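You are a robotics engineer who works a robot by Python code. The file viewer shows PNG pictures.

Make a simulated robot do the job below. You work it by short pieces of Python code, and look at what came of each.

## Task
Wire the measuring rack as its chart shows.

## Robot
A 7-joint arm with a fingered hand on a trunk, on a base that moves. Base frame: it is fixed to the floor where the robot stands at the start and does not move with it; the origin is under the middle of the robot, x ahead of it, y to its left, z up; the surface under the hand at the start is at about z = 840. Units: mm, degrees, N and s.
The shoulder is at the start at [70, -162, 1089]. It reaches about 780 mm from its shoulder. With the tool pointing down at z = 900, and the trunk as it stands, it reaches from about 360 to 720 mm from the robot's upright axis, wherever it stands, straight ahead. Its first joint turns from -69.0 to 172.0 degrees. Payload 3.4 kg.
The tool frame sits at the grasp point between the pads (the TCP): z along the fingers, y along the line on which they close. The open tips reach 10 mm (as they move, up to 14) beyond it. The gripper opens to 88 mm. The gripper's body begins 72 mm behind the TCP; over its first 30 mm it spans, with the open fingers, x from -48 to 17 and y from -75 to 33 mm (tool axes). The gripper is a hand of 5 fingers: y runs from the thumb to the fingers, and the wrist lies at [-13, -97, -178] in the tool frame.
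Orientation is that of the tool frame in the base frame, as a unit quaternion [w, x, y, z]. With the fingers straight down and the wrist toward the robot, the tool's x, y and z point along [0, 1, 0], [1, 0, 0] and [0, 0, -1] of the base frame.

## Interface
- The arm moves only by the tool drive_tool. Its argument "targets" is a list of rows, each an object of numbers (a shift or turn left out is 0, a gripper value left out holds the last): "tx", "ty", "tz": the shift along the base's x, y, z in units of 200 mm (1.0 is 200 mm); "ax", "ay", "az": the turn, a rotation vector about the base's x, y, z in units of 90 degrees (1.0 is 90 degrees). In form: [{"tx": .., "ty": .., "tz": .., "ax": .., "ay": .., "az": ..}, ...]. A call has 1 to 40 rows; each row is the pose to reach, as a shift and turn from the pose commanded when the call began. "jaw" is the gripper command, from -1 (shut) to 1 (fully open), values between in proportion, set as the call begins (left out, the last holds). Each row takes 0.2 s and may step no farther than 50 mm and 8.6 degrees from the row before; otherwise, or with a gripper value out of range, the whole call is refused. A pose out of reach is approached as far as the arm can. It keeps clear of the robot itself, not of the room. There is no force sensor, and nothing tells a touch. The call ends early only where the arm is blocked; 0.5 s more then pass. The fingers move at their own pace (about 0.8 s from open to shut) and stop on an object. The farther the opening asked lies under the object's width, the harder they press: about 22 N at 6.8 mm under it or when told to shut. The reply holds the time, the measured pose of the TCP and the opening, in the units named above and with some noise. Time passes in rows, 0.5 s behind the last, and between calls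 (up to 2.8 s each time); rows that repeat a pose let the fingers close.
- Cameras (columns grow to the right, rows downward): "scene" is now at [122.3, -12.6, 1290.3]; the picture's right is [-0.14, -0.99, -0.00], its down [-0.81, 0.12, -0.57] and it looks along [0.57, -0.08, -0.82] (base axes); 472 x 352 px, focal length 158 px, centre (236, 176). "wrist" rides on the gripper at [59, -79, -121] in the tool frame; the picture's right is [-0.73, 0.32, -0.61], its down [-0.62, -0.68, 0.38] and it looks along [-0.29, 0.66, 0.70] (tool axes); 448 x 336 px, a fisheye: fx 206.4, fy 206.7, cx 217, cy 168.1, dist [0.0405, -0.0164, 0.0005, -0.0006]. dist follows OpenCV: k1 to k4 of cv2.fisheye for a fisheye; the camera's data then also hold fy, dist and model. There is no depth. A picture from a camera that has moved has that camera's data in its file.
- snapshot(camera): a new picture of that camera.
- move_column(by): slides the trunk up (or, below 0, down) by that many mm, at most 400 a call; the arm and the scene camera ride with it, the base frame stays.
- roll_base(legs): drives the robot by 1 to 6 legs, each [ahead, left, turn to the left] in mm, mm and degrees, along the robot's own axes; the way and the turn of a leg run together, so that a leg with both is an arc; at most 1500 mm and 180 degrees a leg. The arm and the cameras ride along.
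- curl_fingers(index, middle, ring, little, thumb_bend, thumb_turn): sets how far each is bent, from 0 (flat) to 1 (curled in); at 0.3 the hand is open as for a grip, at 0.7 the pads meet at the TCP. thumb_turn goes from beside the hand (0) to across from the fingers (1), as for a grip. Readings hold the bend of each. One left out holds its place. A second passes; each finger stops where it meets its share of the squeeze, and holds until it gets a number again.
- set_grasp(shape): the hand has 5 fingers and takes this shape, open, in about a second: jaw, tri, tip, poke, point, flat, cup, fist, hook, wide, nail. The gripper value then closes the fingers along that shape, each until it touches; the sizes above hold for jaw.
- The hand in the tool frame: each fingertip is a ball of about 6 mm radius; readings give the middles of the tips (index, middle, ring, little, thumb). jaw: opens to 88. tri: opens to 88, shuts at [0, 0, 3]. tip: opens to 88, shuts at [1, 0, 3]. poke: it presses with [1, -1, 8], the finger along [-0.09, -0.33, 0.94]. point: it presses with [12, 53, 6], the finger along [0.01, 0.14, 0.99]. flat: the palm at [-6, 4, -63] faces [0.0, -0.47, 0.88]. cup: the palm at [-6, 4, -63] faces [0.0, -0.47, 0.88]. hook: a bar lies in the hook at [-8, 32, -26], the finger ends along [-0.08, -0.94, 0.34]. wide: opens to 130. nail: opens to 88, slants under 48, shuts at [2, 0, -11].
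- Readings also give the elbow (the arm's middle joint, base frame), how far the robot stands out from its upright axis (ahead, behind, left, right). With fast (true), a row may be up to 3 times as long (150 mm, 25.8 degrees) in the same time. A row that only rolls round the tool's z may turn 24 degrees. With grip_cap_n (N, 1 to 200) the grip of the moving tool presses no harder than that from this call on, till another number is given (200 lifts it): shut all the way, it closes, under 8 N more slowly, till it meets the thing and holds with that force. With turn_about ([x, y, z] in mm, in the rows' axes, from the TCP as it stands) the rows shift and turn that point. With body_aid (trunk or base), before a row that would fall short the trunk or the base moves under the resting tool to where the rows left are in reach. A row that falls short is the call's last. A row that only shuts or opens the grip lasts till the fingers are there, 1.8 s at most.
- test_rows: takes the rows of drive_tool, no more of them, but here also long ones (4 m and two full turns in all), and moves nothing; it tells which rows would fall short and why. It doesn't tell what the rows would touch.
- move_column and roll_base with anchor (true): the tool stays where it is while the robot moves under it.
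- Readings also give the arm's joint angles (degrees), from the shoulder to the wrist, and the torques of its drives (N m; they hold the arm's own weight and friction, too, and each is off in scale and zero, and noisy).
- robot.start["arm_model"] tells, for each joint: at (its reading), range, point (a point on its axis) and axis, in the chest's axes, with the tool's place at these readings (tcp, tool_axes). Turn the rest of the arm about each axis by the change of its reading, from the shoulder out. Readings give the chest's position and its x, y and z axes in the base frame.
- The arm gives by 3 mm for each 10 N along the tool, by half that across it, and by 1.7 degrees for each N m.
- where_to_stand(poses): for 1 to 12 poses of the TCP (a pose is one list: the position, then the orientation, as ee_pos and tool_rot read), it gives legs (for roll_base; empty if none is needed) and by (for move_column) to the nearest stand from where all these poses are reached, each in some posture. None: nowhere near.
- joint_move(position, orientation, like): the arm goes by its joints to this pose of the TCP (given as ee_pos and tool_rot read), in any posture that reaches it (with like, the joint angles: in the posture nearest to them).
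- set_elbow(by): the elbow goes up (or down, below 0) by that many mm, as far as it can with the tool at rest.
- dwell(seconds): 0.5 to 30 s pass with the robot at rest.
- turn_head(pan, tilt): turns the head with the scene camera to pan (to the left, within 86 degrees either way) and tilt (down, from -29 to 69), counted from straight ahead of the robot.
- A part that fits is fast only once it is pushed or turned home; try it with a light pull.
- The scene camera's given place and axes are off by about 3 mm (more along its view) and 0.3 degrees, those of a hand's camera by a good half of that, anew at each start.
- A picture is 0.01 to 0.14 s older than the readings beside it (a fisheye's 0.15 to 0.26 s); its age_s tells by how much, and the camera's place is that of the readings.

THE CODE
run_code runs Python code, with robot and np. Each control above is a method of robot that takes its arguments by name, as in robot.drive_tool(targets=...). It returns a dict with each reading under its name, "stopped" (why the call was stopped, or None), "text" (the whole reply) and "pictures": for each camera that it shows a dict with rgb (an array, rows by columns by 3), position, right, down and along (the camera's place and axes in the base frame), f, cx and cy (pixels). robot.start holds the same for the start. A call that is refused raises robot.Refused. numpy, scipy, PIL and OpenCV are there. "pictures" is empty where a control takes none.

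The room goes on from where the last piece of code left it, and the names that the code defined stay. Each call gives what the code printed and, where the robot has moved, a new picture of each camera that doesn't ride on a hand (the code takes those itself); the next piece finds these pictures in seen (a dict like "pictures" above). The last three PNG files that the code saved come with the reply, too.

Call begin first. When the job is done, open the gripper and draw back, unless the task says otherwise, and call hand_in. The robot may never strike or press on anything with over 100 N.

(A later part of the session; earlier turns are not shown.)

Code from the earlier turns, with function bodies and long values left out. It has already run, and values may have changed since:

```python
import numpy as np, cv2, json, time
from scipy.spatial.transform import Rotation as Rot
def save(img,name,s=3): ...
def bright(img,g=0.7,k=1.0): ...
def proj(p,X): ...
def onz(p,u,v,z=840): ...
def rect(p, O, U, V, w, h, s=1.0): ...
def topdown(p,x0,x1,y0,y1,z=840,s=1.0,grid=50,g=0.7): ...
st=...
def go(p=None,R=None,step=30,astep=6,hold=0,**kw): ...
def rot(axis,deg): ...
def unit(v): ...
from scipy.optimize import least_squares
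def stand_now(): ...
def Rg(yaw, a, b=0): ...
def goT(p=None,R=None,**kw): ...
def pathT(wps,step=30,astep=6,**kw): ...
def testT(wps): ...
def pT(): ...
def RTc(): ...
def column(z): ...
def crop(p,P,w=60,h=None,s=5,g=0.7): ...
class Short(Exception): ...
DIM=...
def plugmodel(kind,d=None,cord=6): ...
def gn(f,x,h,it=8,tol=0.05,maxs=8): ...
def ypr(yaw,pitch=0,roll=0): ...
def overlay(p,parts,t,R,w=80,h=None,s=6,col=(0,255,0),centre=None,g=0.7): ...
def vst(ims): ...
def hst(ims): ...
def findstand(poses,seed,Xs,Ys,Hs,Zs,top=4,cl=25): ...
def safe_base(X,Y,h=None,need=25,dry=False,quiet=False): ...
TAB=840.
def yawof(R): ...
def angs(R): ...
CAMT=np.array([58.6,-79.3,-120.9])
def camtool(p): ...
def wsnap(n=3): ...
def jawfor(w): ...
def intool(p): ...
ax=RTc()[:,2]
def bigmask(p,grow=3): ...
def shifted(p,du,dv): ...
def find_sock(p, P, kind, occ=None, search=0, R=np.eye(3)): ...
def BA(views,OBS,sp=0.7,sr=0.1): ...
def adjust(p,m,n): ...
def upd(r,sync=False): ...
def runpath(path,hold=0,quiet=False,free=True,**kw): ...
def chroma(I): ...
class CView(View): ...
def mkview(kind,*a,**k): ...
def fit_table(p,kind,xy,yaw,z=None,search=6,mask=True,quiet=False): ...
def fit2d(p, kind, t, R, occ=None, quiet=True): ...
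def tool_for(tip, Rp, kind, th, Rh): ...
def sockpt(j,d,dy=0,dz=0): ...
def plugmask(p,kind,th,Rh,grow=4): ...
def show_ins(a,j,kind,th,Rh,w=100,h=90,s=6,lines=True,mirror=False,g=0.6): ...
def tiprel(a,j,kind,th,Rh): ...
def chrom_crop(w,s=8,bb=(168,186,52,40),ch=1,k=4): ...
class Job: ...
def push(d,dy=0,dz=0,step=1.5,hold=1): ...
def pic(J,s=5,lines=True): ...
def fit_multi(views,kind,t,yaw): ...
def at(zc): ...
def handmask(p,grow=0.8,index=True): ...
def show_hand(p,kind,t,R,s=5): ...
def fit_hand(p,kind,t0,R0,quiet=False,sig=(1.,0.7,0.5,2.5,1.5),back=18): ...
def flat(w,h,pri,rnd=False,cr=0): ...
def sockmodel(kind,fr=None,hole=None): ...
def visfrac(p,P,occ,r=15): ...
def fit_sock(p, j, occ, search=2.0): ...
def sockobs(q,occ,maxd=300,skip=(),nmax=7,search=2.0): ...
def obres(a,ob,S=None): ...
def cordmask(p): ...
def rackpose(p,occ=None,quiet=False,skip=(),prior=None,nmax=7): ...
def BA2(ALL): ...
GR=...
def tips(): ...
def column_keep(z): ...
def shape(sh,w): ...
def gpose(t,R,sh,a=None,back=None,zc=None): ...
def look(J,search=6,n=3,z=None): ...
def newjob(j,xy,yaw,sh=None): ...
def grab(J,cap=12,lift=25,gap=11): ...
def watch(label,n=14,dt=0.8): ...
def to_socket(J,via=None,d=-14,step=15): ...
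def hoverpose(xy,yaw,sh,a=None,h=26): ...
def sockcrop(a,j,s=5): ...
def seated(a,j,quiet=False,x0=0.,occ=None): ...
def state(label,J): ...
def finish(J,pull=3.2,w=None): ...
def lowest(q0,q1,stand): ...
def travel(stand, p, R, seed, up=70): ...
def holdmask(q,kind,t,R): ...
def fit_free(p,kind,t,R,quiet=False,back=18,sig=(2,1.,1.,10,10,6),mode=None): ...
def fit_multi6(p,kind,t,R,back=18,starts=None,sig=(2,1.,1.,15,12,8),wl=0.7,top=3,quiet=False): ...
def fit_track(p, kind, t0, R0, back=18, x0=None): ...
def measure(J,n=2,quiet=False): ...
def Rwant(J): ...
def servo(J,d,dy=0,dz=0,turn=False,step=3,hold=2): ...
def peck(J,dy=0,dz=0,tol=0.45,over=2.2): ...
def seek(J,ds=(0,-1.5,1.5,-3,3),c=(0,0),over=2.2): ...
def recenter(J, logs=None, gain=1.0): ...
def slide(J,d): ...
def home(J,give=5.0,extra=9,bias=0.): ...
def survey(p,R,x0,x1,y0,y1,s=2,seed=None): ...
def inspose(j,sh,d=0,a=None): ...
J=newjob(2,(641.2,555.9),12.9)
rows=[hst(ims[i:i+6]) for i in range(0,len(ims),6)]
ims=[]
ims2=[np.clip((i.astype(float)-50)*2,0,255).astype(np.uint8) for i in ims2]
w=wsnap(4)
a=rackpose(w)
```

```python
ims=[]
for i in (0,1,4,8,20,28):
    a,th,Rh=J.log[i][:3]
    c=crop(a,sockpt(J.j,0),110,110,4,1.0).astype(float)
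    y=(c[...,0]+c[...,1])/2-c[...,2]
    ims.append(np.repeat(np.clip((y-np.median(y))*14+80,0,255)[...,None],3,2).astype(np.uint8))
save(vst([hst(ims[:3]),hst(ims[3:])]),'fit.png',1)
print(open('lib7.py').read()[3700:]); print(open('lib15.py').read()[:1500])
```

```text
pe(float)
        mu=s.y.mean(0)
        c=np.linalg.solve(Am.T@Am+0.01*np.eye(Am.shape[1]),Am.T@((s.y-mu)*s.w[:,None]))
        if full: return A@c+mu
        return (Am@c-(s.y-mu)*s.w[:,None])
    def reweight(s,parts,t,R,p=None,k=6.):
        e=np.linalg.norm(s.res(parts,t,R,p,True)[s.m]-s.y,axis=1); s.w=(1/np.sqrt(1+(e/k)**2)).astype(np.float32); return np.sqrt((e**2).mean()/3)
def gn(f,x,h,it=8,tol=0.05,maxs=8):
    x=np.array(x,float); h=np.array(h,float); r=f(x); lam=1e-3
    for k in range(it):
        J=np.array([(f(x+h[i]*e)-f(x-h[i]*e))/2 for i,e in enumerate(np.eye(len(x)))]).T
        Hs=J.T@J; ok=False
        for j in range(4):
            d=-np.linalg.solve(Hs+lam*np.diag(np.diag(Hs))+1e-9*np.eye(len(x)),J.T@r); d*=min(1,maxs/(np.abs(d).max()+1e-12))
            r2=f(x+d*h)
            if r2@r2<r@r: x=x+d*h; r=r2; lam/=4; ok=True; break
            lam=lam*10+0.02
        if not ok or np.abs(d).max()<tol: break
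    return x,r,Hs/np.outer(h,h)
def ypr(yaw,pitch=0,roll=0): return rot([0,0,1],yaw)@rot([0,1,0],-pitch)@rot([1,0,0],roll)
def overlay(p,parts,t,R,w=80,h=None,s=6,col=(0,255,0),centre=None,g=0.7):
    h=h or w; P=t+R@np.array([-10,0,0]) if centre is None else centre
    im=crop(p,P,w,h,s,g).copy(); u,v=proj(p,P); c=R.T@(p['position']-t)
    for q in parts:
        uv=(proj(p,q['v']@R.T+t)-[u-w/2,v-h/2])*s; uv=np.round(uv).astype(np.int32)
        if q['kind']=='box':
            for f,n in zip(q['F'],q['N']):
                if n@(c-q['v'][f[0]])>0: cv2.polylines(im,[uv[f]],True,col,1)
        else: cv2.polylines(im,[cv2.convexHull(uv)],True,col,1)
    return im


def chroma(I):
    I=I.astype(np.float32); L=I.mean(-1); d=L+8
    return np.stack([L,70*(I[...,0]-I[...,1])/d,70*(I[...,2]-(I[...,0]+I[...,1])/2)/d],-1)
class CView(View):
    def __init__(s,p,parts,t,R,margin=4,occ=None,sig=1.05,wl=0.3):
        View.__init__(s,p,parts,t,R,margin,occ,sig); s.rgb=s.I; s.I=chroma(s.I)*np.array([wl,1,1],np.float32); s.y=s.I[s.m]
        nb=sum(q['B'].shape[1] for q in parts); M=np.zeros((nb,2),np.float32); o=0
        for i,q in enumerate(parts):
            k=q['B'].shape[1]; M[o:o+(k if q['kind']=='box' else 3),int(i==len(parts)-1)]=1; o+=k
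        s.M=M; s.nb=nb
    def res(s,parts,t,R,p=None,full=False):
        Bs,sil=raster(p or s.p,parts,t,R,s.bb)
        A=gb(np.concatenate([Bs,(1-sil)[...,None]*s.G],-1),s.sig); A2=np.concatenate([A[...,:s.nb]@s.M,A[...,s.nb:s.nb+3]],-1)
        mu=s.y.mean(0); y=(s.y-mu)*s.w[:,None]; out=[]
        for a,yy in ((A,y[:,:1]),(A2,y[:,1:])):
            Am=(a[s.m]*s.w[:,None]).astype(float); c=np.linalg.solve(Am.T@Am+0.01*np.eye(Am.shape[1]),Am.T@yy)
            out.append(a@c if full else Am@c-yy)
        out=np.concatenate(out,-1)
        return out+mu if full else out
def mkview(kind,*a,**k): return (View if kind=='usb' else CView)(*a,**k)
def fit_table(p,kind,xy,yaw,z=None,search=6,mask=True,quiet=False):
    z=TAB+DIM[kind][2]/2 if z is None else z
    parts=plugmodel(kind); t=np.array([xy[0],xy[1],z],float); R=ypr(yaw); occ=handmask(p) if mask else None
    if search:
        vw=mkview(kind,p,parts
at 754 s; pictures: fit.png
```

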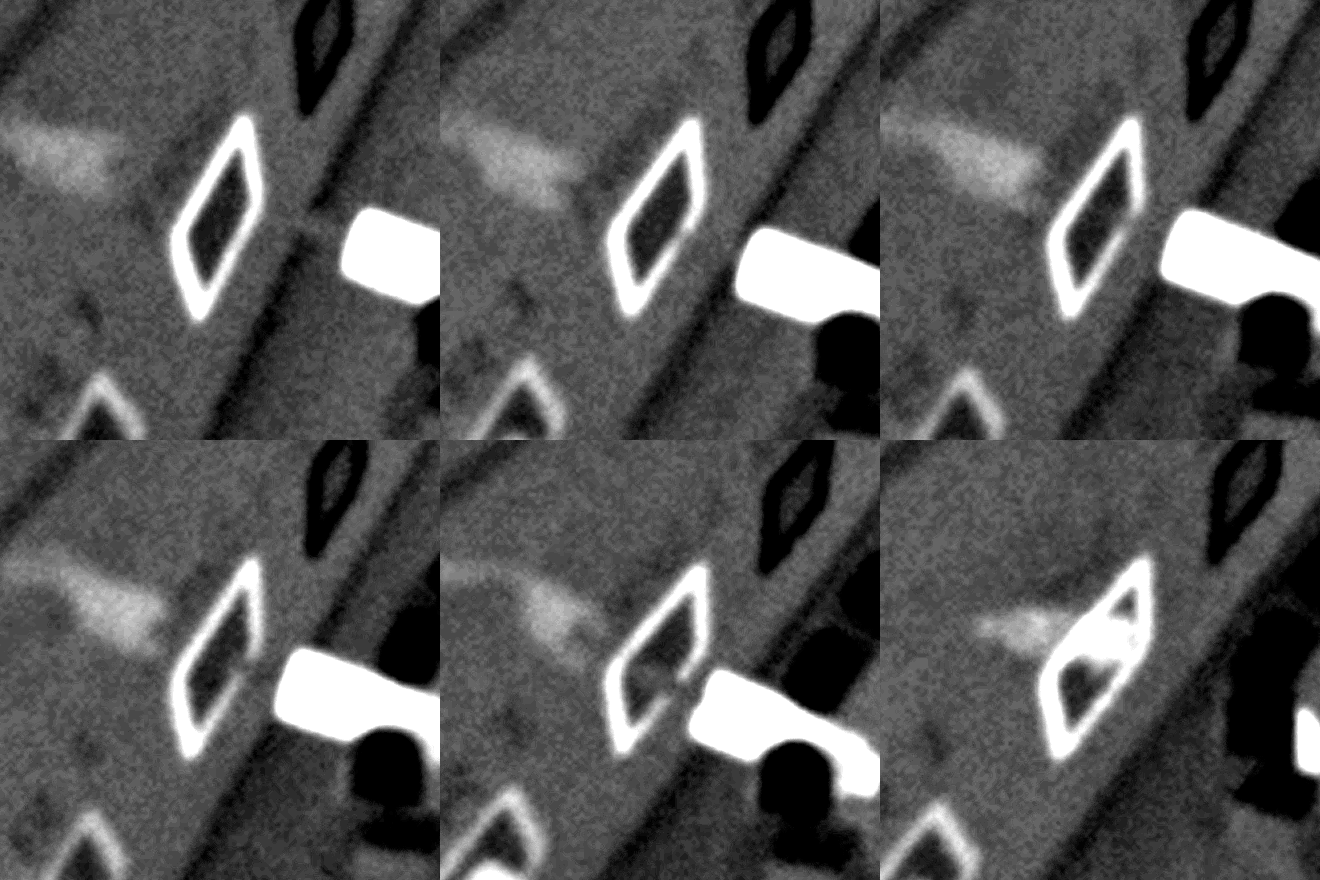

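```python
import matplotlib
matplotlib.use('Agg')
import matplotlib.pyplot as plt
from scipy.ndimage import map_coordinates
fig,ax=plt.subplots(2,3,figsize=(13,6)); ax=ax.ravel()
fr=[(J.w0,J.th0,J.Rh0)]+[J.log[i][:3] for i in (0,17,18,19,21)]
for k,(a,th,Rh) in enumerate(fr):
    q=intool(a); s_=np.arange(-4,22,0.25); L=a['rgb'].astype(float).mean(-1)
    v=unit(np.cross(Rh[:,0],th-CAMT))
    for o in (-4.5,-0.7,0,0.7,4.5):
        uv=proj(q,th+s_[:,None]*Rh[:,0]+v*o); ax[k].plot(s_,map_coordinates(L,[uv[:,1],uv[:,0]],order=1),lw=2 if abs(o)<1 else 0.6)
    ax[k].grid(); ax[k].set_xticks(range(-4,22,2))
plt.tight_layout(); plt.savefig('fit.png',dpi=90); plt.close()
```

```text
Traceback (most recent call last):
  File "code129", line 1, in <module>
    import matplotlib
ModuleNotFoundError: No module named 'matplotlib'
at 754 s; pictures: none, as the robot has not moved
```

```python
from scipy.ndimage import map_coordinates
fr=[(J.w0,J.th0,J.Rh0)]+[J.log[i][:3] for i in (0,17,18,19,21)]
s_=np.arange(8,19,1.); print(s_); ims=[]
for k,(a,th,Rh) in enumerate(fr):
    q=intool(a); L=a['rgb'].astype(float).mean(-1)
    v=unit(np.cross(Rh[:,0],th-CAMT))
    g=lambda o:(lambda uv:map_coordinates(L,[uv[:,1],uv[:,0]],order=1))(proj(q,th+s_[:,None]*Rh[:,0]+v*o))
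    print(((g(0)+g(.6)+g(-.6))/3).round(),((g(4.)+g(-4.))/2).round())
    im=rect(q,th+Rh[:,0]*-8+v*-9,Rh[:,0],v,30,18,12); ims.append(np.clip((im.astype(float)-15)*3,0,255).astype(np.uint8))
save(vst([hst(ims[:3]),hst(ims[3:])]),'fit.png',1)
```

```text
[ 8.  9. 10. 11. 12. 13. 14. 15. 16. 17. 18.]
[47. 44. 42. 40. 37. 32. 28. 25. 25. 25. 24.] [15. 17. 19. 21. 22. 23. 24. 24. 25. 24. 25.]
[59. 57. 54. 50. 48. 47. 48. 56. 61. 63. 62.] [27. 22. 28. 47. 63. 66. 65. 64. 63. 63. 63.]
[60. 62. 57. 59. 66. 62. 56. 51. 43. 31. 18.] [51. 46. 38. 27. 19. 14. 13. 14. 13. 13. 13.]
[61. 58. 58. 56. 52. 49. 46. 42. 36. 26. 17.] [53. 52. 49. 42. 31. 19. 14. 13. 14. 14. 14.]
[62. 58. 56. 52. 53. 53. 47. 39. 29. 21. 16.] [49. 38. 25. 17. 15. 15. 15. 15. 13. 13. 12.]
[51. 48. 45. 41. 39. 37. 33. 29. 22. 17. 13.] [50. 46. 38. 27. 18. 14. 13. 13. 13. 12. 12.]
at 754 s; pictures: fit.png
```

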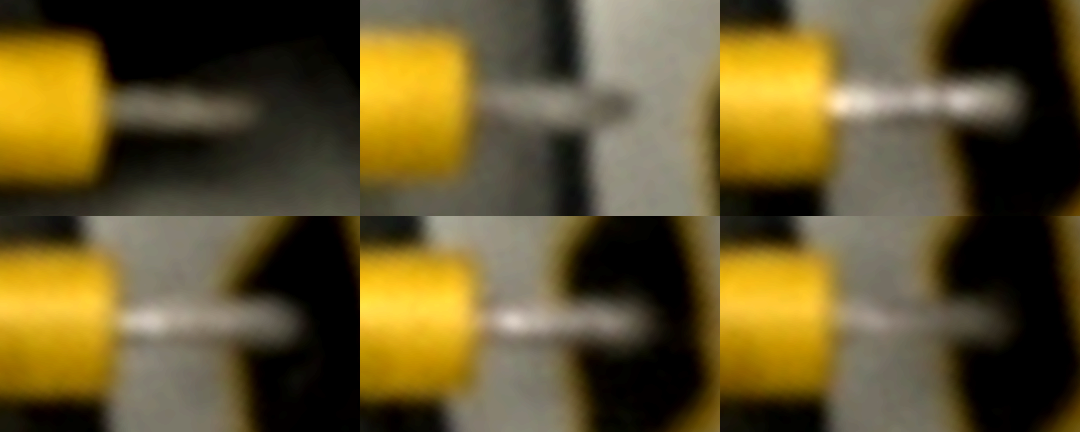

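```python
src='''
DIM['trig']=[30,12.5,12.5,14.,3.4,3.4]; DIM['pwr'][3]=9.6; DIM['net'][3]=12.
def gp(J):
    p,R=gpose(J.t,J.R,J.sh,J.ang_a,J.back,J.zc); hy=getattr(J,'hy',None)
    if hy is not None:
        P=GR[J.sh]['P']; c=p+R@P; R=rot([0,0,1],hy-yawof(J.R)+1e-9)@R; p=c-R@P
    return p,R
def tipsof(a): return np.array(a['tips'])[[0,4]]
def grab(J,cap=12,lift=12,gap=11):
    ims=[]; p,R=gp(J)
    goT(p-J.off+[0,0,16],R,step=12,hold=1,quiet=True,free=False,jaw=jawfor(DIM[J.kind][1]+gap))
    goT(p-J.off+[0,0,2.5],step=5,hold=2,quiet=True,free=False)
    look(J,search=3,z=J.z); p,R=gp(J); e=J.a['off']; o=np.r_[e[:2],(e[2]+J.off[2])/2]
    goT(p-o,R,step=3,astep=3,hold=2,quiet=True,free=False)
    go(hold=3,jaw=-1,grip_cap_n=4,quiet=True,free=False); go(hold=2,jaw=-1,grip_cap_n=cap,quiet=True,free=False); print('off',o.round(1),'shut',tips())
    yw=yawof(J.R) if getattr(J,'hy',None) is None else J.hy
    t0=J.t+J.R@[-J.back,0,0]+ypr(yw)@[J.back,0,0]
    w=wsnap(4); a=rackpose(w,quiet=True,prior=J.off); t,R=fit_table(a,J.kind,t0,yw,search=3,z=J.z); tt,Rt=camtool(a)
    J.th0,J.Rh0=Rt.T@(t-tt),Rt.T@R; J.th,J.Rh=J.th0,J.Rh0; J.w0=w; c=J.Rh0.T@(tipsof(w).mean(0)-J.th0); J.back=-c[0]; J.c0=c; J.x2=None; J.log=[]; J.tg=t; J.Rgr=R
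    print('pinch in plug',c.round(1),'true-cmd',a['off'].round(1)); ims.append(show_hand(w,J.kind,J.th0,J.Rh0))
    if lift:
        goT(pT()+[0,0,lift],step=6,hold=2,quiet=True,free=False); ims.append(track(J,'lift'))
    return ims
def track(J,label='',n=2):
    w=wsnap(n); J.th,J.Rh=fit_track(w,J.kind,J.th0,J.Rh0,J.back,J.x2); J.x2=st.x2; J.w=w
    print(label,'trk',st.x2.round(1),'rms %.0f'%st.rms,tips()); return show_hand(w,J.kind,J.th,J.Rh)
def setdown(J,xy,yaw,via=(),step=15,drop=0.6):
    t=np.array([xy[0],xy[1],TAB+DIM[J.kind][2]/2+drop]); R=ypr(yaw)@J.Rh0.T; p=t-R@J.th0
    if J.off is not None: p[2]-=J.off[2]
    pathT(list(via)+[(p+[0,0,12],R)],step=step,astep=5,quiet=True); goT(p,R,step=5,hold=2,quiet=True,free=False)
    go(hold=4,jaw=jawfor(DIM[J.kind][1]+11),quiet=True,free=False)
    J.t=t; J.R=ypr(yaw); J.hy=None; J.back=GR[J.sh]['back']; J.z=None; J.zc=None
    goT(p+ypr(yaw)@[-14,-4,22],step=10,hold=2,quiet=True,free=False)
    return look(J,search=6)
'''
open('lib25.py','w').write(src); exec(src)
J=newjob(2,(622,351),-28); J.hy=-14; J.back=22
p,R=gp(J); goT(p+[-24,-4,26],R,step=15,hold=2,quiet=True)
im=look(J,6)
save(hst([im,cv2.resize(bright(J.a['rgb']),None,fx=1.5,fy=1.5)]),'fit.png',1)
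```

```text
fit trig [619.5 351.6 846.2] -29.1 rms 2.5
at 756 s; pictures: scene, fit.png
```

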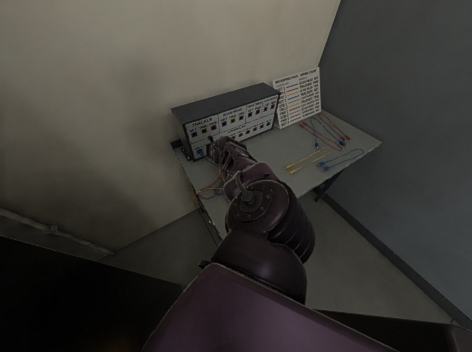

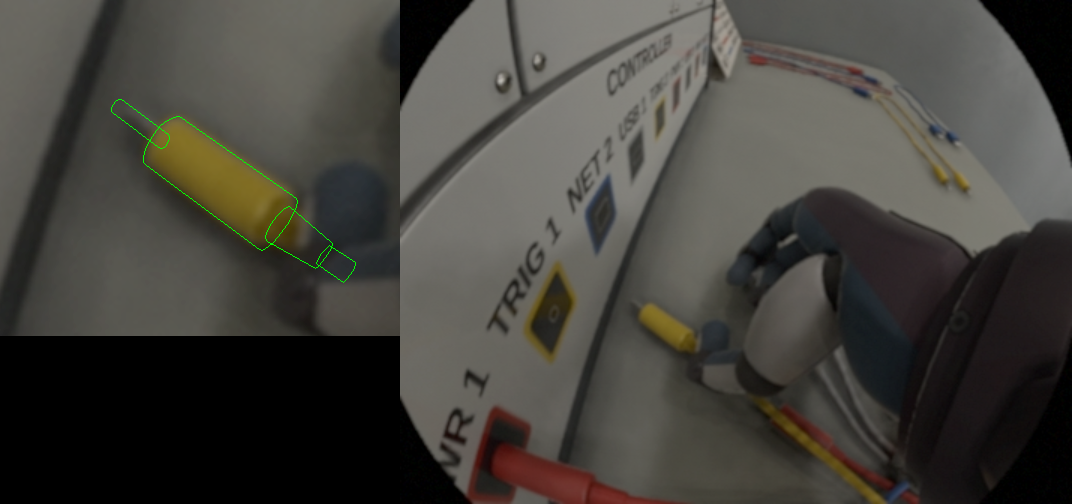

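```python
J.zc=845.6
ims=grab(J,cap=8,lift=6)
for k in range(6):
    go(hold=3,quiet=True,free=False); track(J,'cap8',n=1)
go(hold=2,jaw=-1,grip_cap_n=12,quiet=True,free=False)
for k in range(6):
    go(hold=3,quiet=True,free=False); im=track(J,'cap12',n=1)
save(hst(ims+[im]),'fit.png',1)
```

```text
Traceback (most recent call last):
  File "code132", line 2, in <module>
    ims=grab(J,cap=8,lift=6)
Short: PRETEST would fall short: row 2, 3 (row 2: the arm is stretched; short by 10.0 mm and 0.0 degrees; the last pose is in reach with the trunk moved by -150.0 mm; with body_aid the robot looks for a place from which the rows are in reach)
at 756 s; pictures: scene
```

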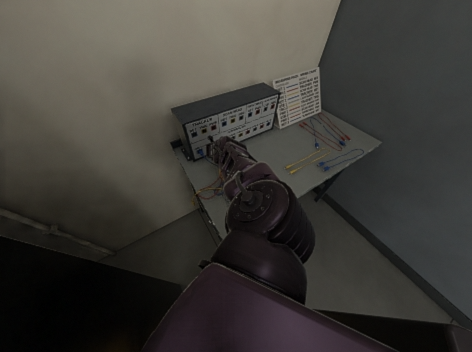

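```python
print(stand_now(),st.q,pT())
poses=[gp(J),gpose(np.array([590,385,846.]),ypr(0),'nail'),inspose(2,'nail',-40),inspose(2,'nail',14)]
r=findstand(poses,[np.array([63,63,-108,59,-141,54,-15.])],[-130,-100,-70],[600,640,680],[20,30,40],[1200,1240,1280],top=8,cl=-15)
```

```text
[-120.54  685.99   35.04 1299.2 ] [  54.5   51.8 -117.3   27.5 -112.4   47.2  -17.3] [581.45 353.3  861.84]
17.8 6 (-100, 680, 40, 1240) [  52.   66. -102.   45. -126.   55.  -12.] [  47.   77.  -98.   69. -144.   55.   -3.] [  47.   85.  -88.   81. -144.   63.   -9.] [  52.   76.  -90.   62. -139.   58.  -20.]
16.6 6 (-100, 640, 40, 1280) [  49.   55. -104.   34. -123.   54.  -11.] [  49.   68. -105.   63. -143.   55.    2.] [  53.   76.  -99.   77. -144.   64.   -2.] [  57.   68. -101.   57. -137.   57.  -13.]
15.9 6 (-130, 680, 40, 1200) [  58.   65. -102.   39. -123.   57.  -22.] [  54.   78.  -97.   67. -140.   56.  -13.] [  54.   85.  -87.   78. -140.   65.  -19.] [  61.   75.  -90.   56. -135.   59.  -30.]
15.9 6 (-70, 680, 40, 1280) [  46.   65. -102.   48. -129.   53.   -4.] [  42.   74. -100.   70. -148.   54.    7.] [  42.   83.  -92.   83. -148.   62.    2.] [  46.   76.  -92.   66. -142.   56.  -10.]
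15.5 6 (-70, 680, 40, 1240) [  51.   72. -101.   60. -132.   60.   -4.] [  43.   81.  -95.   79. -148.   59.    2.] [  39.   89.  -84.   90. -146.   66.   -3.] [  44.   81.  -83.   74. -143.   62.  -14.]
15.3 6 (-130, 640, 40, 1240) [  55.   55. -103.   28. -120.   55.  -21.] [  55.   70. -103.   62. -140.   56.   -7.] [  59.   78.  -98.   75. -141.   66.  -11.] [  63.   68. -100.   52. -134.   58.  -23.]
15.1 6 (-70, 680, 30, 1280) [  55.   53. -108.   42. -130.   56.   -8.] [  55.   63. -108.   67. -148.   57.    1.] [  60.   72. -105.   81. -148.   66.   -4.] [  63.   63. -106.   62. -142.   58.  -13.]
14.4 6 (-70, 680, 20, 1280) [  59.   37. -110.   30. -128.   55.  -15.] [  62.   50. -114.   62. -146.   58.   -3.] [  70.   58. -114.   76. -146.   67.   -6.] [  69.   49. -112.   55. -139.   58.  -16.]
at 756 s; pictures: none, as the robot has not moved
```

```python
goT([520,370,950],quiet=True)
safe_base(-95,680,40,need=15)
goT([520,380,950],quiet=True); column(1240)
p,R=gp(J); pathT([([540,370,905],R),(p+[-24,-4,26],R)],step=20,hold=2,quiet=True); J.off=None
look(J,6)
ims=grab(J,cap=8,lift=6)
for k in range(6):
    go(hold=3,quiet=True,free=False); track(J,'cap8',n=1)
go(hold=2,jaw=-1,grip_cap_n=12,quiet=True,free=False)
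for k in range(6):
    go(hold=3,quiet=True,free=False); im=track(J,'cap12',n=1)
save(hst(ims+[im]),'fit.png',1)
```

```text
base [-90.1 679.4  40. ]
t 758.9 posT [577.5 422.3 950.4] err [0. 0. 0.] rerr [0. 0. 0.] q [  78   78 -122   82 -135   72    0] elb [ 317  426 1267] w 23.2 chz 1299.7
t 761.7 posT [520.2 379.2 890. ] err [0. 0. 0.] rerr [0. 0. 0.] q [  77   90 -123   95 -143   73    4] elb [ 279  381 1220] w 23.2 chz 1242.0
fit trig [619.4 351.7 846.2] -29.0 rms 2.5
fit trig [619.3 351.1 846.2] -26.6 rms 5.0
off [-1.  -0.1 -0.7] shut ix [4.1, 3.9, -11.6] th [2.7, -7.9, -12.8] d 11.9 w 2.4
fit trig [626.  363.6 846.2] -6.9 rms 5.0
pinch in plug [-25.6  -7.4   1.2] true-cmd [-0.5 -0.3 -0.8]
lift trk [0.4 0.6 7.4] rms 5 ix [4.3, 2.1, -10.1] th [2.3, -6.8, -11.7] d 9.3 w 0.1
cap8 trk [-0.   0.9  8.5] rms 5 ix [4.3, 2.1, -10.1] th [2.3, -6.8, -11.7] d 9.3 w 0.1
cap8 trk [0.1 0.5 6.3] rms 5 ix [4.3, 2.1, -10.1] th [2.3, -6.8, -11.7] d 9.3 w 0.1
cap8 trk [0.3 0.3 4.5] rms 4 ix [4.3, 2.1, -10.1] th [2.3, -6.8, -11.7] d 9.3 w 0.1
cap8 trk [0.  0.3 6.8] rms 4 ix [4.3, 2.1, -10.1] th [2.3, -6.8, -11.7] d 9.3 w 0.1
cap8 trk [0.2 0.1 3.3] rms 4 ix [4.3, 2.1, -10.1] th [2.3, -6.8, -11.7] d 9.3 w 0.1
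cap8 trk [0.8 0.1 1.7] rms 4 ix [4.3, 2.1, -10.1] th [2.3, -6.8, -11.7] d 9.3 w 0.1
cap12 trk [0.8 0.6 5.9] rms 5 ix [4.3, 2.1, -10.1] th [2.3, -6.8, -11.7] d 9.3 w 0.1
cap12 trk [0.2 0.5 9. ] rms 5 ix [4.3, 2.1, -10.1] th [2.3, -6.8, -11.7] d 9.3 w 0.1
cap12 trk [ 0.5  1.1 10.5] rms 5 ix [4.3, 2.1, -10.1] th [2.3, -6.8, -11.7] d 9.3 w 0.1
cap12 trk [0.6 0.5 5.5] rms 5 ix [4.3, 2.1, -10.1] th [2.3, -6.8, -11.7] d 9.3 w 0.1
cap12 trk [0.7 0.5 5. ] rms 4 ix [4.3, 2.1, -10.1] th [2.3, -6.8, -11.7] d 9.3 w 0.1
cap12 trk [0.6 0.3 4.6] rms 4 ix [4.3, 2.1, -10.1] th [2.3, -6.8, -11.7] d 9.3 w 0.1
at 782 s; pictures: scene, fit.png
```

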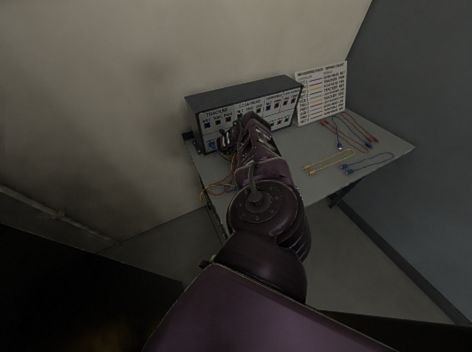

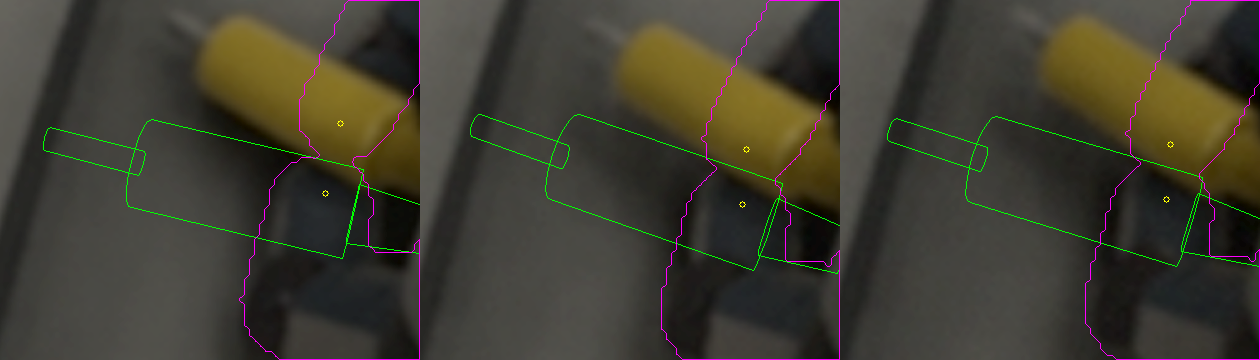

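```python
src='''
def fit_views(views,kind,t,R,sig=(3,8,8),quiet=False):
    parts=plugmodel(kind); n=5 if kind in('trig','pwr') else 6
    def P(x):
        R1=rot([0,0,1],x[3]+1e-9)@R@ypr(0,x[4],x[5] if n==6 else 0); return t+x[:3]+(R1-R)@np.array([15.,0,0]),R1
    x=np.zeros(n)
    for k in range(3):
        vs=[mkview(kind,a,parts,*P(x),margin=5 if k==0 else 4,occ=handmask(a,1.5),sig=1.05) for a in views]
        if k:
            for v in vs: v.reweight(parts,*P(x),k=10)
        x,r,H=gn(lambda x:np.concatenate([v.res(parts,*P(x)).ravel() for v in vs]+[np.r_[x[2]/sig[0],x[4:]/sig[1]]*10]),x,[.3,.3,.3,1,1,1.5][:n],it=7)
    t1,R1=P(x)
    if not quiet: print('views',t1.round(1),angs(R1).round(1),'pinch z %.1f'%(t1-20*R1[:,0])[2])
    return t1,R1
'''
open('lib26.py','w').write(src); exec(src)
goT(pT()+[0,0,-5],step=3,hold=1,quiet=True,free=False); go(hold=4,jaw=jawfor(28),quiet=True,free=False)
goT(pT()+[-8,0,30],step=8,hold=1,quiet=True,free=False)
V=[]
for p,R in (([575,352,868],Rg(-14,34)),([565,345,885],Rg(-14,30,-28)),([560,350,885],Rg(-14,30,20))):
    print((np.array(p)+R@CAMT).round(), testT([(np.array(p,float),R)]))
```

```text
[ 576.  434. 1001.] every row is in reach
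[588. 476. 966.] every row is in reach
[ 558.  380. 1038.] every row is in reach
at 786 s; pictures: scene
```

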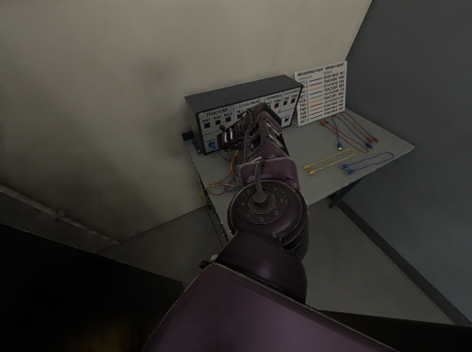

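```python
V=[]
for p,R in (([575,352,868],Rg(-14,34)),([560,345,895],Rg(-14,30,-18)),([560,350,880],Rg(-14,30,28))):
    goT(np.array(p,float),R,step=20,hold=3,quiet=True); V.append(rackpose(wsnap(4),quiet=True))
t,R=fit_table(V[0],'trig',(619,351),-28,search=9)
t,R=fit_views(V,'trig',t,R)
save(hst([overlay(a,plugmodel('trig'),t,R,90,80,5) for a in V]),'fit.png',1)
```

```text
fit trig [615.6 347.8 846.2] -34.1 rms 2.5
views [614.5 348.7 846.4] [-37.5 -11.5   0. ] pinch z 850.4
at 791 s; pictures: scene, fit.png
```

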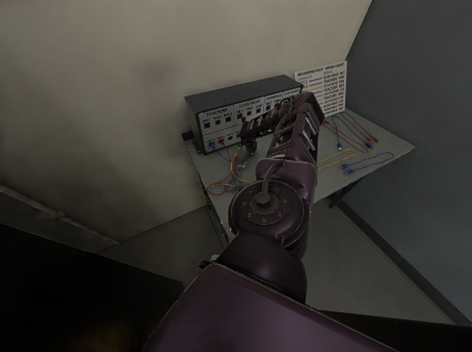

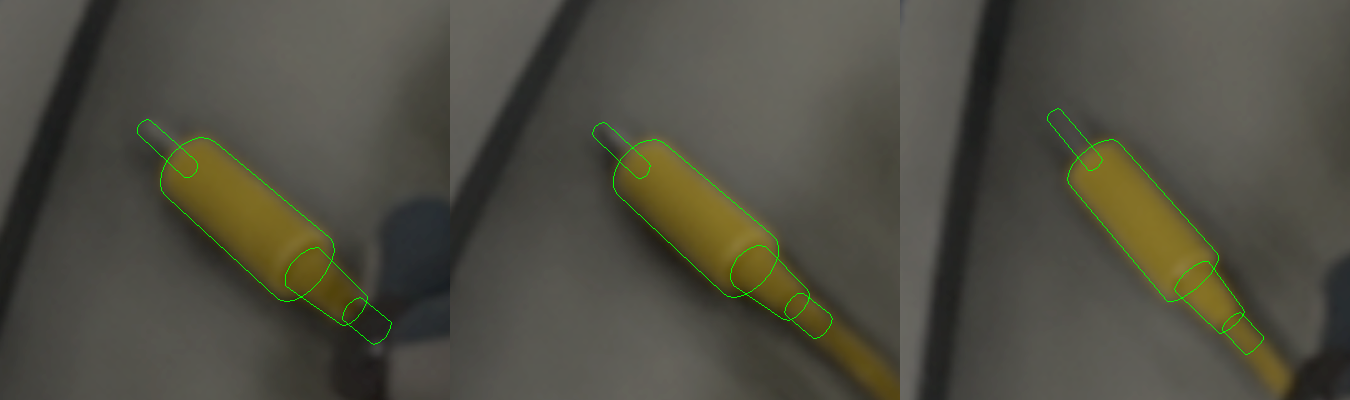

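```python
src='''
def fit_plane(p,kind,t,R,search=0,quiet=False,back=15.):
    parts=plugmodel(kind); occ=handmask(p); b=np.array([back,0,0.])
    def P(x,t,R):
        R1=rot([0,0,1],x[2]+1e-9)@R; return t+[x[0],x[1],0]+(R1-R)@b,R1
    if search:
        vw=mkview(kind,p,parts,t,R,margin=int(4+search*1.3),occ=occ,sig=1.5); vw.G=vw.G[...,:6]; g=np.arange(-search,search+1,3)
        x=min(((vw.res(parts,*P((dx,dy,da),t,R))**2).sum(),dx,dy,da) for dx in g for dy in g for da in (-8,0,8))[1:]; t,R=P(x,t,R)
    for k in range(3):
        vw=mkview(kind,p,parts,t,R,margin=5 if k==0 else 4,occ=occ,sig=1.05)
        if k: vw.reweight(parts,t,R,k=10)
        x,r,H=gn(lambda x:vw.res(parts,*P(x,t,R)).ravel(),np.zeros(3),[.3,.3,1],it=6); t,R=P(x,t,R)
    e=vw.reweight(parts,t,R)
    if not quiet: print('fit',kind,t.round(1),angs(R).round(1),'rms %.1f'%e)
    return t,R
def look(J,search=6,n=3,z=None,quiet=False):
    w=wsnap(n); a=rackpose(w,quiet=True,prior=J.off); J.off=a['off'] if J.off is None else (a['off']+J.off)/2
    J.t,J.R=fit_plane(a,J.kind,J.t,J.R,search=search,quiet=quiet); J.a=a
    return overlay(a,plugmodel(J.kind),J.t,J.R,100,84,4)
ZMIN=dict(nail=846.1,tip=847.6)
def gp(J):
    g=GR[J.sh]; c=J.t+J.R@np.array([-J.back,0,0.]); c[2]=J.zc or max(c[2]+g.get('dz',0),ZMIN[J.sh] if J.sh=='nail' else g['zc'])
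    pit=angs(J.R)[1]; hy=getattr(J,'hy',None); a=J.ang_a or min(g['a']-pit,g['a']+1+(c[2]-g['zc'])*1.9)
    R=Rg(yawof(J.R) if hy is None else hy,a,getattr(J,'b',0)); return c-R@g['P'],R
GR['nail']['dz']=-0.2; GR['tip']['dz']=0.5
def grab(J,cap=12,lift=12,gap=11):
    ims=[]; p,R=gp(J)
    goT(p-J.off+[0,0,16],R,step=12,hold=1,quiet=True,free=False,jaw=jawfor(DIM[J.kind][1]+gap))
    goT(p-J.off+[0,0,2.5],step=5,hold=2,quiet=True,free=False)
    look(J,search=0,quiet=True); p,R=gp(J); e=J.a['off']; o=np.r_[e[:2],(e[2]+J.off[2])/2]
    goT(p-o,R,step=3,astep=3,hold=2,quiet=True,free=False)
    go(hold=3,jaw=-1,grip_cap_n=4,quiet=True,free=False); go(hold=2,jaw=-1,grip_cap_n=cap,quiet=True,free=False); print('off',o.round(1),'shut',tips())
    R0=J.R if getattr(J,'hy',None) is None else rot([0,0,1],J.hy-yawof(J.R)+1e-9)@J.R
    t0=J.t+(R0-J.R)@[J.back,0,0]
    w=wsnap(4); a=rackpose(w,quiet=True,prior=J.off); t,R=fit_plane(a,J.kind,t0,R0,search=3); tt,Rt=camtool(a)
    J.th0,J.Rh0=Rt.T@(t-tt),Rt.T@R; J.th,J.Rh=J.th0,J.Rh0; J.w0=w; c=J.Rh0.T@(tipsof(w).mean(0)-J.th0); J.back=-c[0]; J.c0=c; J.x2=None; J.log=[]; J.tg=t; J.Rgr=R; J.post=None
    print('pinch in plug',c.round(1),'in-hand a %.1f'%np.degrees(np.arctan2(J.Rh0[2,0],J.Rh0[0,0]))); ims.append(show_hand(w,J.kind,J.th0,J.Rh0))
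    held(J)
    if lift:
        goT(pT()+[0,0,lift],step=6,hold=2,quiet=True,free=False); ims.append(track(J,'lift'))
    return ims
def held(J):
    f=st.last['fingertips']
    if np.linalg.norm(np.array(f[0])-f[4])<DIM[J.kind][1]+2.5 or f[0][1]<f[4][1]: raise Short('plug lost? '+tips())
def bayes(J,t1,R1,w):
    b=np.array([-J.back,0,0.]); P0=J.th0+J.Rh0@b; P1=t1+R1@b; T=tipsof(w); T0=tipsof(J.w0)
    yt=(J.Rh0.T@(T.mean(0)-P0))[1]-0.3*J.c0[1]+0.2
    lx=lambda T:np.degrees((J.Rh0.T@(T[0]-T[1]))[0]/(DIM[J.kind][1]+10)); yw=0.8*(lx(T)-lx(T0))
    def pose(n):
        P=P1+n[0]*unit(CAMT-P1); S=t1+n[1]*unit(CAMT-t1); return P,S,unit(S-P)
    def f(n):
        P,S,ax=pose(n); d=J.Rh0.T@(P-P0); e=np.degrees(J.Rh0.T@ax)
        return np.array([(d[1]-yt)/0.55,d[2]/1.2,(e[1]-yw)/3.2,(e[2]-1.)/4])
    n=least_squares(f,np.zeros(2)).x; P,S,ax=pose(n); c=np.cross(R1[:,0],ax); R=Rot.from_rotvec(c).as_matrix()@R1
    J.dp=np.r_[J.Rh0.T@(P-P0),np.degrees(J.Rh0.T@ax)[1:]]; J.n=n
    return S,R
def inhand(J,w):
    t1,R1=fit_track(w,J.kind,J.th0,J.Rh0,J.back,getattr(J,'x2',None)); J.x2=st.x2; J.rms=st.rms; J.raw=(t1,R1); J.th,J.Rh=bayes(J,t1,R1,w); J.w=w
def track(J,label='',n=2):
    w=wsnap(n); inhand(J,w)
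    print(label,'trk',J.x2.round(1),'dp',J.dp.round(1),'rms %.0f'%J.rms,tips()); held(J); return show_hand(w,J.kind,J.th,J.Rh)
def measure(J,n=2,quiet=False):
    I=wsnap(n); inhand(J,I)
    a=rackpose(I,bigmask(I)|plugmask(I,J.kind,J.th,J.Rh,3),quiet=True,prior=J.off,nmax=6); J.a=a; J.off=a['off'] if J.off is None else (a['off']*2+J.off)/3
    J.rel,J.ang=tiprel(a,J.j,J.kind,J.th,J.Rh); J.log.append((a,J.th.copy(),J.Rh.copy(),pT(),RTc(),J.x2,J.rel,J.dp))
    if not quiet: print('  tip',J.rel.round(1),'ang',J.ang.round(0),'trk',J.x2.round(1),'dp',J.dp.round(1),'off',a['off'].round(1),'n',len(a['ob']))
    held(J); return J.rel
'''
open('lib27.py','w').write(src); exec(src)
J.t,J.R=t,R; J.hy=-27; J.back=21; J.zc=None
p,Rt=gp(J); print(p,(p+Rt@CAMT).round())
goT(p+[-22,6,26],Rt,step=15,hold=2,quiet=True); J.off=None; look(J,0)
ims=grab(J,cap=12,lift=10)
for k in range(5):
    go(hold=3,quiet=True,free=False); im=track(J,'cap12',n=1)
go(hold=2,jaw=-1,grip_cap_n=7,quiet=True,free=False)
for k in range(5):
    go(hold=3,quiet=True,free=False); im=track(J,'cap7',n=1)
save(hst(ims+[im]),'fit.png',1)
```

```text
[601.58 355.49 840.61] [603. 444. 969.]
fit trig [614.5 348.3 846.4] [-38.7 -11.5   0. ] rms 2.6
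off [-0.2 -1.4 -0.8] shut ix [3.1, 4.9, -9.8] th [3.2, -15.3, -11.1] d 20.2 w 1.9
fit trig [615.7 351.1 846.4] [-37.  -11.5   0. ] rms 6.3
pinch in plug [-21.   -2.4   1.6] in-hand a 54.4
lift trk [  0.9  -0.3 -24.6] dp [ 1.3 -0.2 -0.8 10.2 -5.6] rms 9 ix [7.5, 3.2, -9.4] th [2.2, -15.1, -10.0] d 19.1 w 0.6
cap12 trk [  1.2  -0.2 -25.3] dp [ 1.6 -0.2 -0.7 10.4 -5.9] rms 9 ix [7.5, 3.2, -9.4] th [2.2, -15.1, -10.0] d 19.1 w 0.5
cap12 trk [  1.2  -0.2 -25.1] dp [ 1.6 -0.2 -0.7 10.3 -5.9] rms 9 ix [7.5, 3.2, -9.4] th [2.2, -15.1, -10.0] d 19.1 w 0.4
cap12 trk [  1.2  -0.2 -25.4] dp [ 1.7 -0.2 -0.7 10.4 -6. ] rms 9 ix [7.5, 3.2, -9.4] th [2.2, -15.1, -10.0] d 19.1 w 0.4
cap12 trk [  1.2  -0.2 -25.3] dp [ 1.6 -0.2 -0.7 10.4 -5.9] rms 9 ix [7.5, 3.2, -9.4] th [2.2, -15.1, -10.0] d 19.1 w 0.4
cap12 trk [  1.1  -0.2 -25.1] dp [ 1.5 -0.2 -0.7 10.3 -5.9] rms 9 ix [7.5, 3.2, -9.4] th [2.2, -15.1, -10.0] d 19.1 w 0.4
cap7 trk [ -2.2  -1.5 -15.2] dp [-1.   0.2 -2.4  5.8 -4.1] rms 8 ix [5.3, 2.9, -9.7] th [2.4, -14.6, -10.0] d 17.7 w 0.0
cap7 trk [ -2.4  -1.8 -14.9] dp [-1.1  0.2 -2.6  5.7 -3.9] rms 8 ix [5.3, 2.9, -9.7] th [2.4, -14.6, -10.0] d 17.7 w 0.1
cap7 trk [-4.4  1.3 13.2] dp [-4.1 -1.4 -0.2 -5.2  2.1] rms 13 ix [3.7, -1.3, -11.3] th [2.2, -9.4, -11.6] d 8.2 w 0.0
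Traceback (most recent call last):
  File "code137", line 78, in <module>
    go(hold=3,quiet=True,free=False); im=track(J,'cap7',n=1)
                                         ~~~~~^^^^^^^^^^^^^^
Short: plug lost? ix [3.7, -1.3, -11.3] th [2.2, -9.4, -11.6] d 8.2 w 0.0
at 813 s; pictures: scene
```

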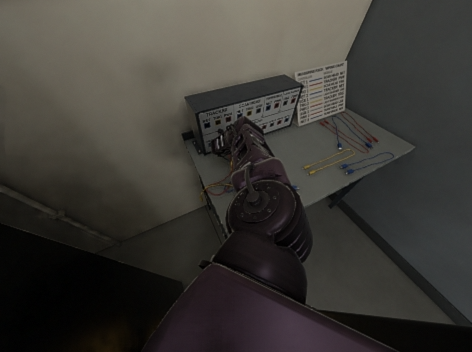

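```python
src='''
def gp(J):
    g=GR[J.sh]; c=J.t+J.R@np.array([-J.back,0,0.]); c[2]=J.zc or max(c[2]+g.get('dz',0),ZMIN[J.sh] if J.sh=='nail' else g['zc'])
    pit=angs(J.R)[1]; hy=getattr(J,'hy',None); a=J.ang_a or g['a']+max(pit,-6)*0.5
    R=Rg(yawof(J.R) if hy is None else hy,a,getattr(J,'b',0)); return c-R@g['P'],R
def study(J,search=9,bs=(0,30),extra=None):
    # looks from two or three sides, then the full pose
    V=[]; hy=getattr(J,'hy',None); y=yawof(J.R) if hy is None else hy; Y=ypr(y); c=np.r_[J.t[:2],max(J.t[2],846.)]
    for b in list(bs)[::-1]:
        R=Rg(y,GR[J.sh]['a']-(4 if b else 0),b); p=c+Y@np.array([-44,-8 if b>=0 else -14,22 if b==0 else 30 if b>0 else 48])
        goT(p,R,step=22,astep=7,hold=3,quiet=True); V.append(rackpose(wsnap(3),quiet=True))
    J.off=V[-1]['off']; t,R=fit_plane(V[-1],J.kind,J.t,J.R,search=search,quiet=True)
    J.t,J.R=fit_views(V,J.kind,t,R); J.V=V; J.a=V[-1]
    return hst([overlay(a,plugmodel(J.kind),J.t,J.R,84,72,4) for a in V])
'''
open('lib28.py','w').write(src); exec(src)
im0=hst(ims)
go(hold=3,jaw=jawfor(26),quiet=True,free=False); goT(pT()+[-12,0,25],step=8,quiet=True,free=False)
J.hy=-20; J.t=np.array([615.,350,846.4]); J.R=ypr(-35,-8)
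im=study(J,12)
save(vst([im0,im]),'fit.png',1)
```

```text
views [611.  346.8 846.7] [-42.4 -10.3   0. ] pinch z 850.3
at 819 s; pictures: scene, fit.png
```

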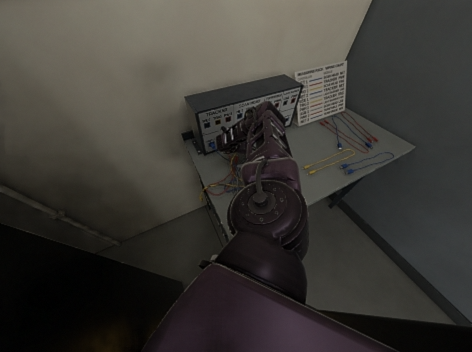

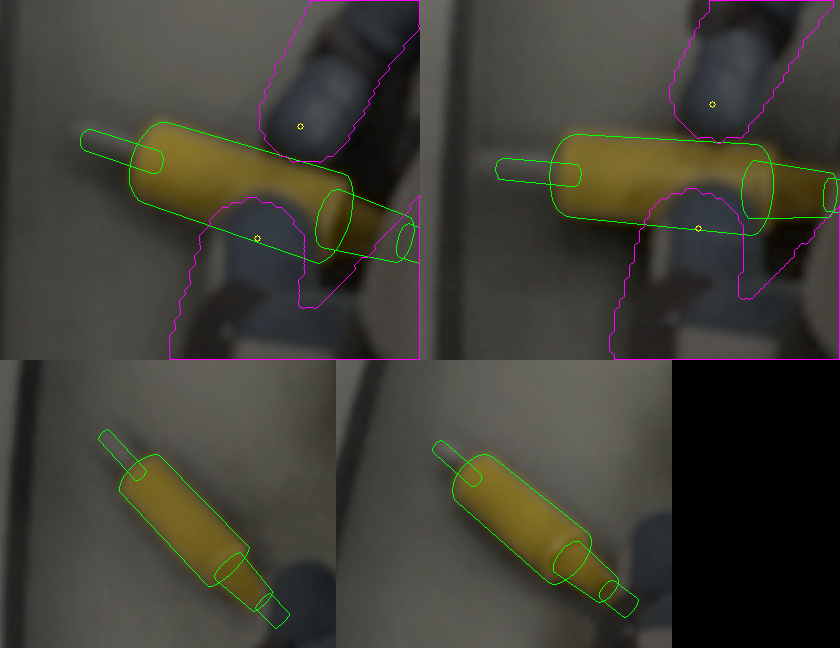

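```python
J.hy=-25; J.ang_a=36; J.back=20
p,Rt=gp(J); print((p+Rt@CAMT).round())
ims=grab(J,cap=12,lift=0)
goT(pT()+[-6,2,3],step=3,quiet=True,free=False); goT(pT()+[-32,-6,0],step=8,quiet=True,free=False); ims.append(track(J,'moved'))
goT(pT()+[0,0,-3],step=3,hold=1,quiet=True,free=False); go(hold=4,jaw=jawfor(26),quiet=True,free=False)
tt,Rt=pT(),RTc(); J.t=tt+Rt@J.th; J.t[2]=846.4; J.R=ypr(-40,-8); J.hy=-32; J.ang_a=None
goT(pT()+[-5,0,25],step=8,quiet=True,free=False)
im=study(J,12)
save(vst([hst(ims),im]),'fit.png',1); save(bright(J.a['rgb']),'wrist.png',2)
```

```text
[611. 437. 972.]
off [-0.6 -0.8 -0.7] shut ix [3.6, 5.6, -9.5] th [2.3, -14.1, -12.0] d 19.9 w 4.8
fit trig [612.2 351.7 846.7] [-32.9 -10.3   0. ] rms 6.2
pinch in plug [-17.9  -1.8   0.6] in-hand a 46.4
moved trk [ 0.1 -0.7 -0.5] dp [ 0.4  0.1 -0.9 -0.4 -1.2] rms 10 ix [3.1, 4.5, -9.2] th [3.3, -14.6, -11.4] d 19.2 w 3.2
views [576.7 359.2 845.9] [-68.7 -12.4   0. ] pinch z 850.2
at 837 s; pictures: scene, fit.png, wrist.png
```

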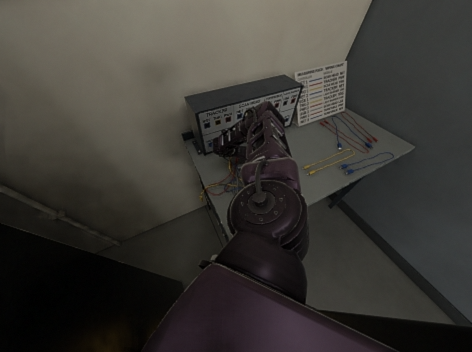

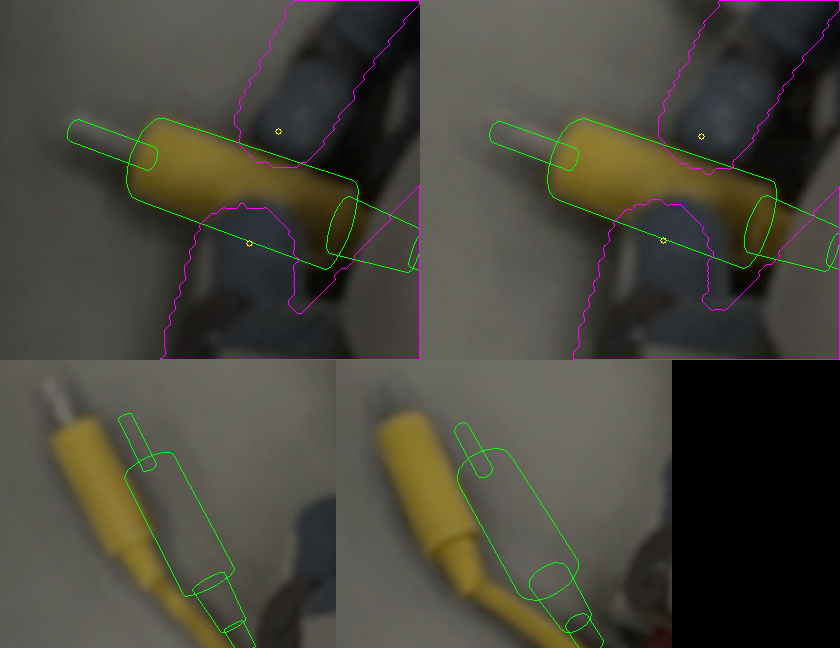

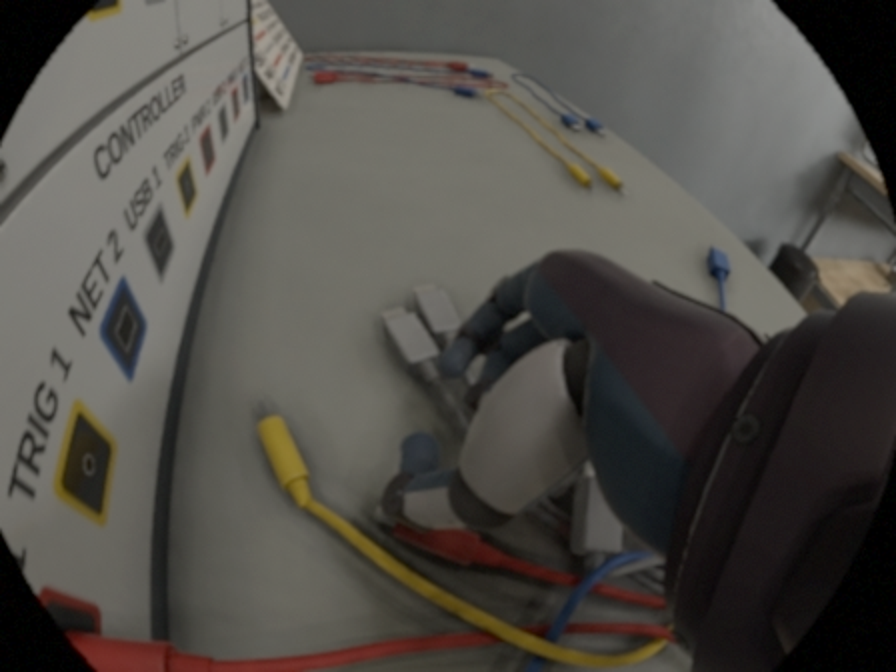

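```python
a=J.V[-1]; t0=onz(a,140,222,846); print(t0)
t,R=fit_plane(a,'trig',np.array([*onz(a,136,212,846)[:2],846.3]),ypr(-62,-5),search=6)
J.t,J.R=fit_views(J.V,'trig',t,R)
goT([500,400,960],Rg(-20,25,15),hold=2,quiet=True); w=wsnap(3)
goT([380,430,980],Rg(-20,25,15),hold=2,quiet=True); w2=wsnap(3)
save(hst([topdown(w,380,660,280,600,z=850,s=2.4,grid=50),topdown(w2,280,660,280,640,z=850,s=2.2,grid=50)]),'top.png',1)
```

```text
[589.65 357.49 846.  ]
fit trig [594.1 348.  846.3] [-69.9  -5.    0. ] rms 3.9
views [594.4 347.3 845.2] [-69.5   0.2   0. ] pinch z 845.2
at 840 s; pictures: scene, top.png
```

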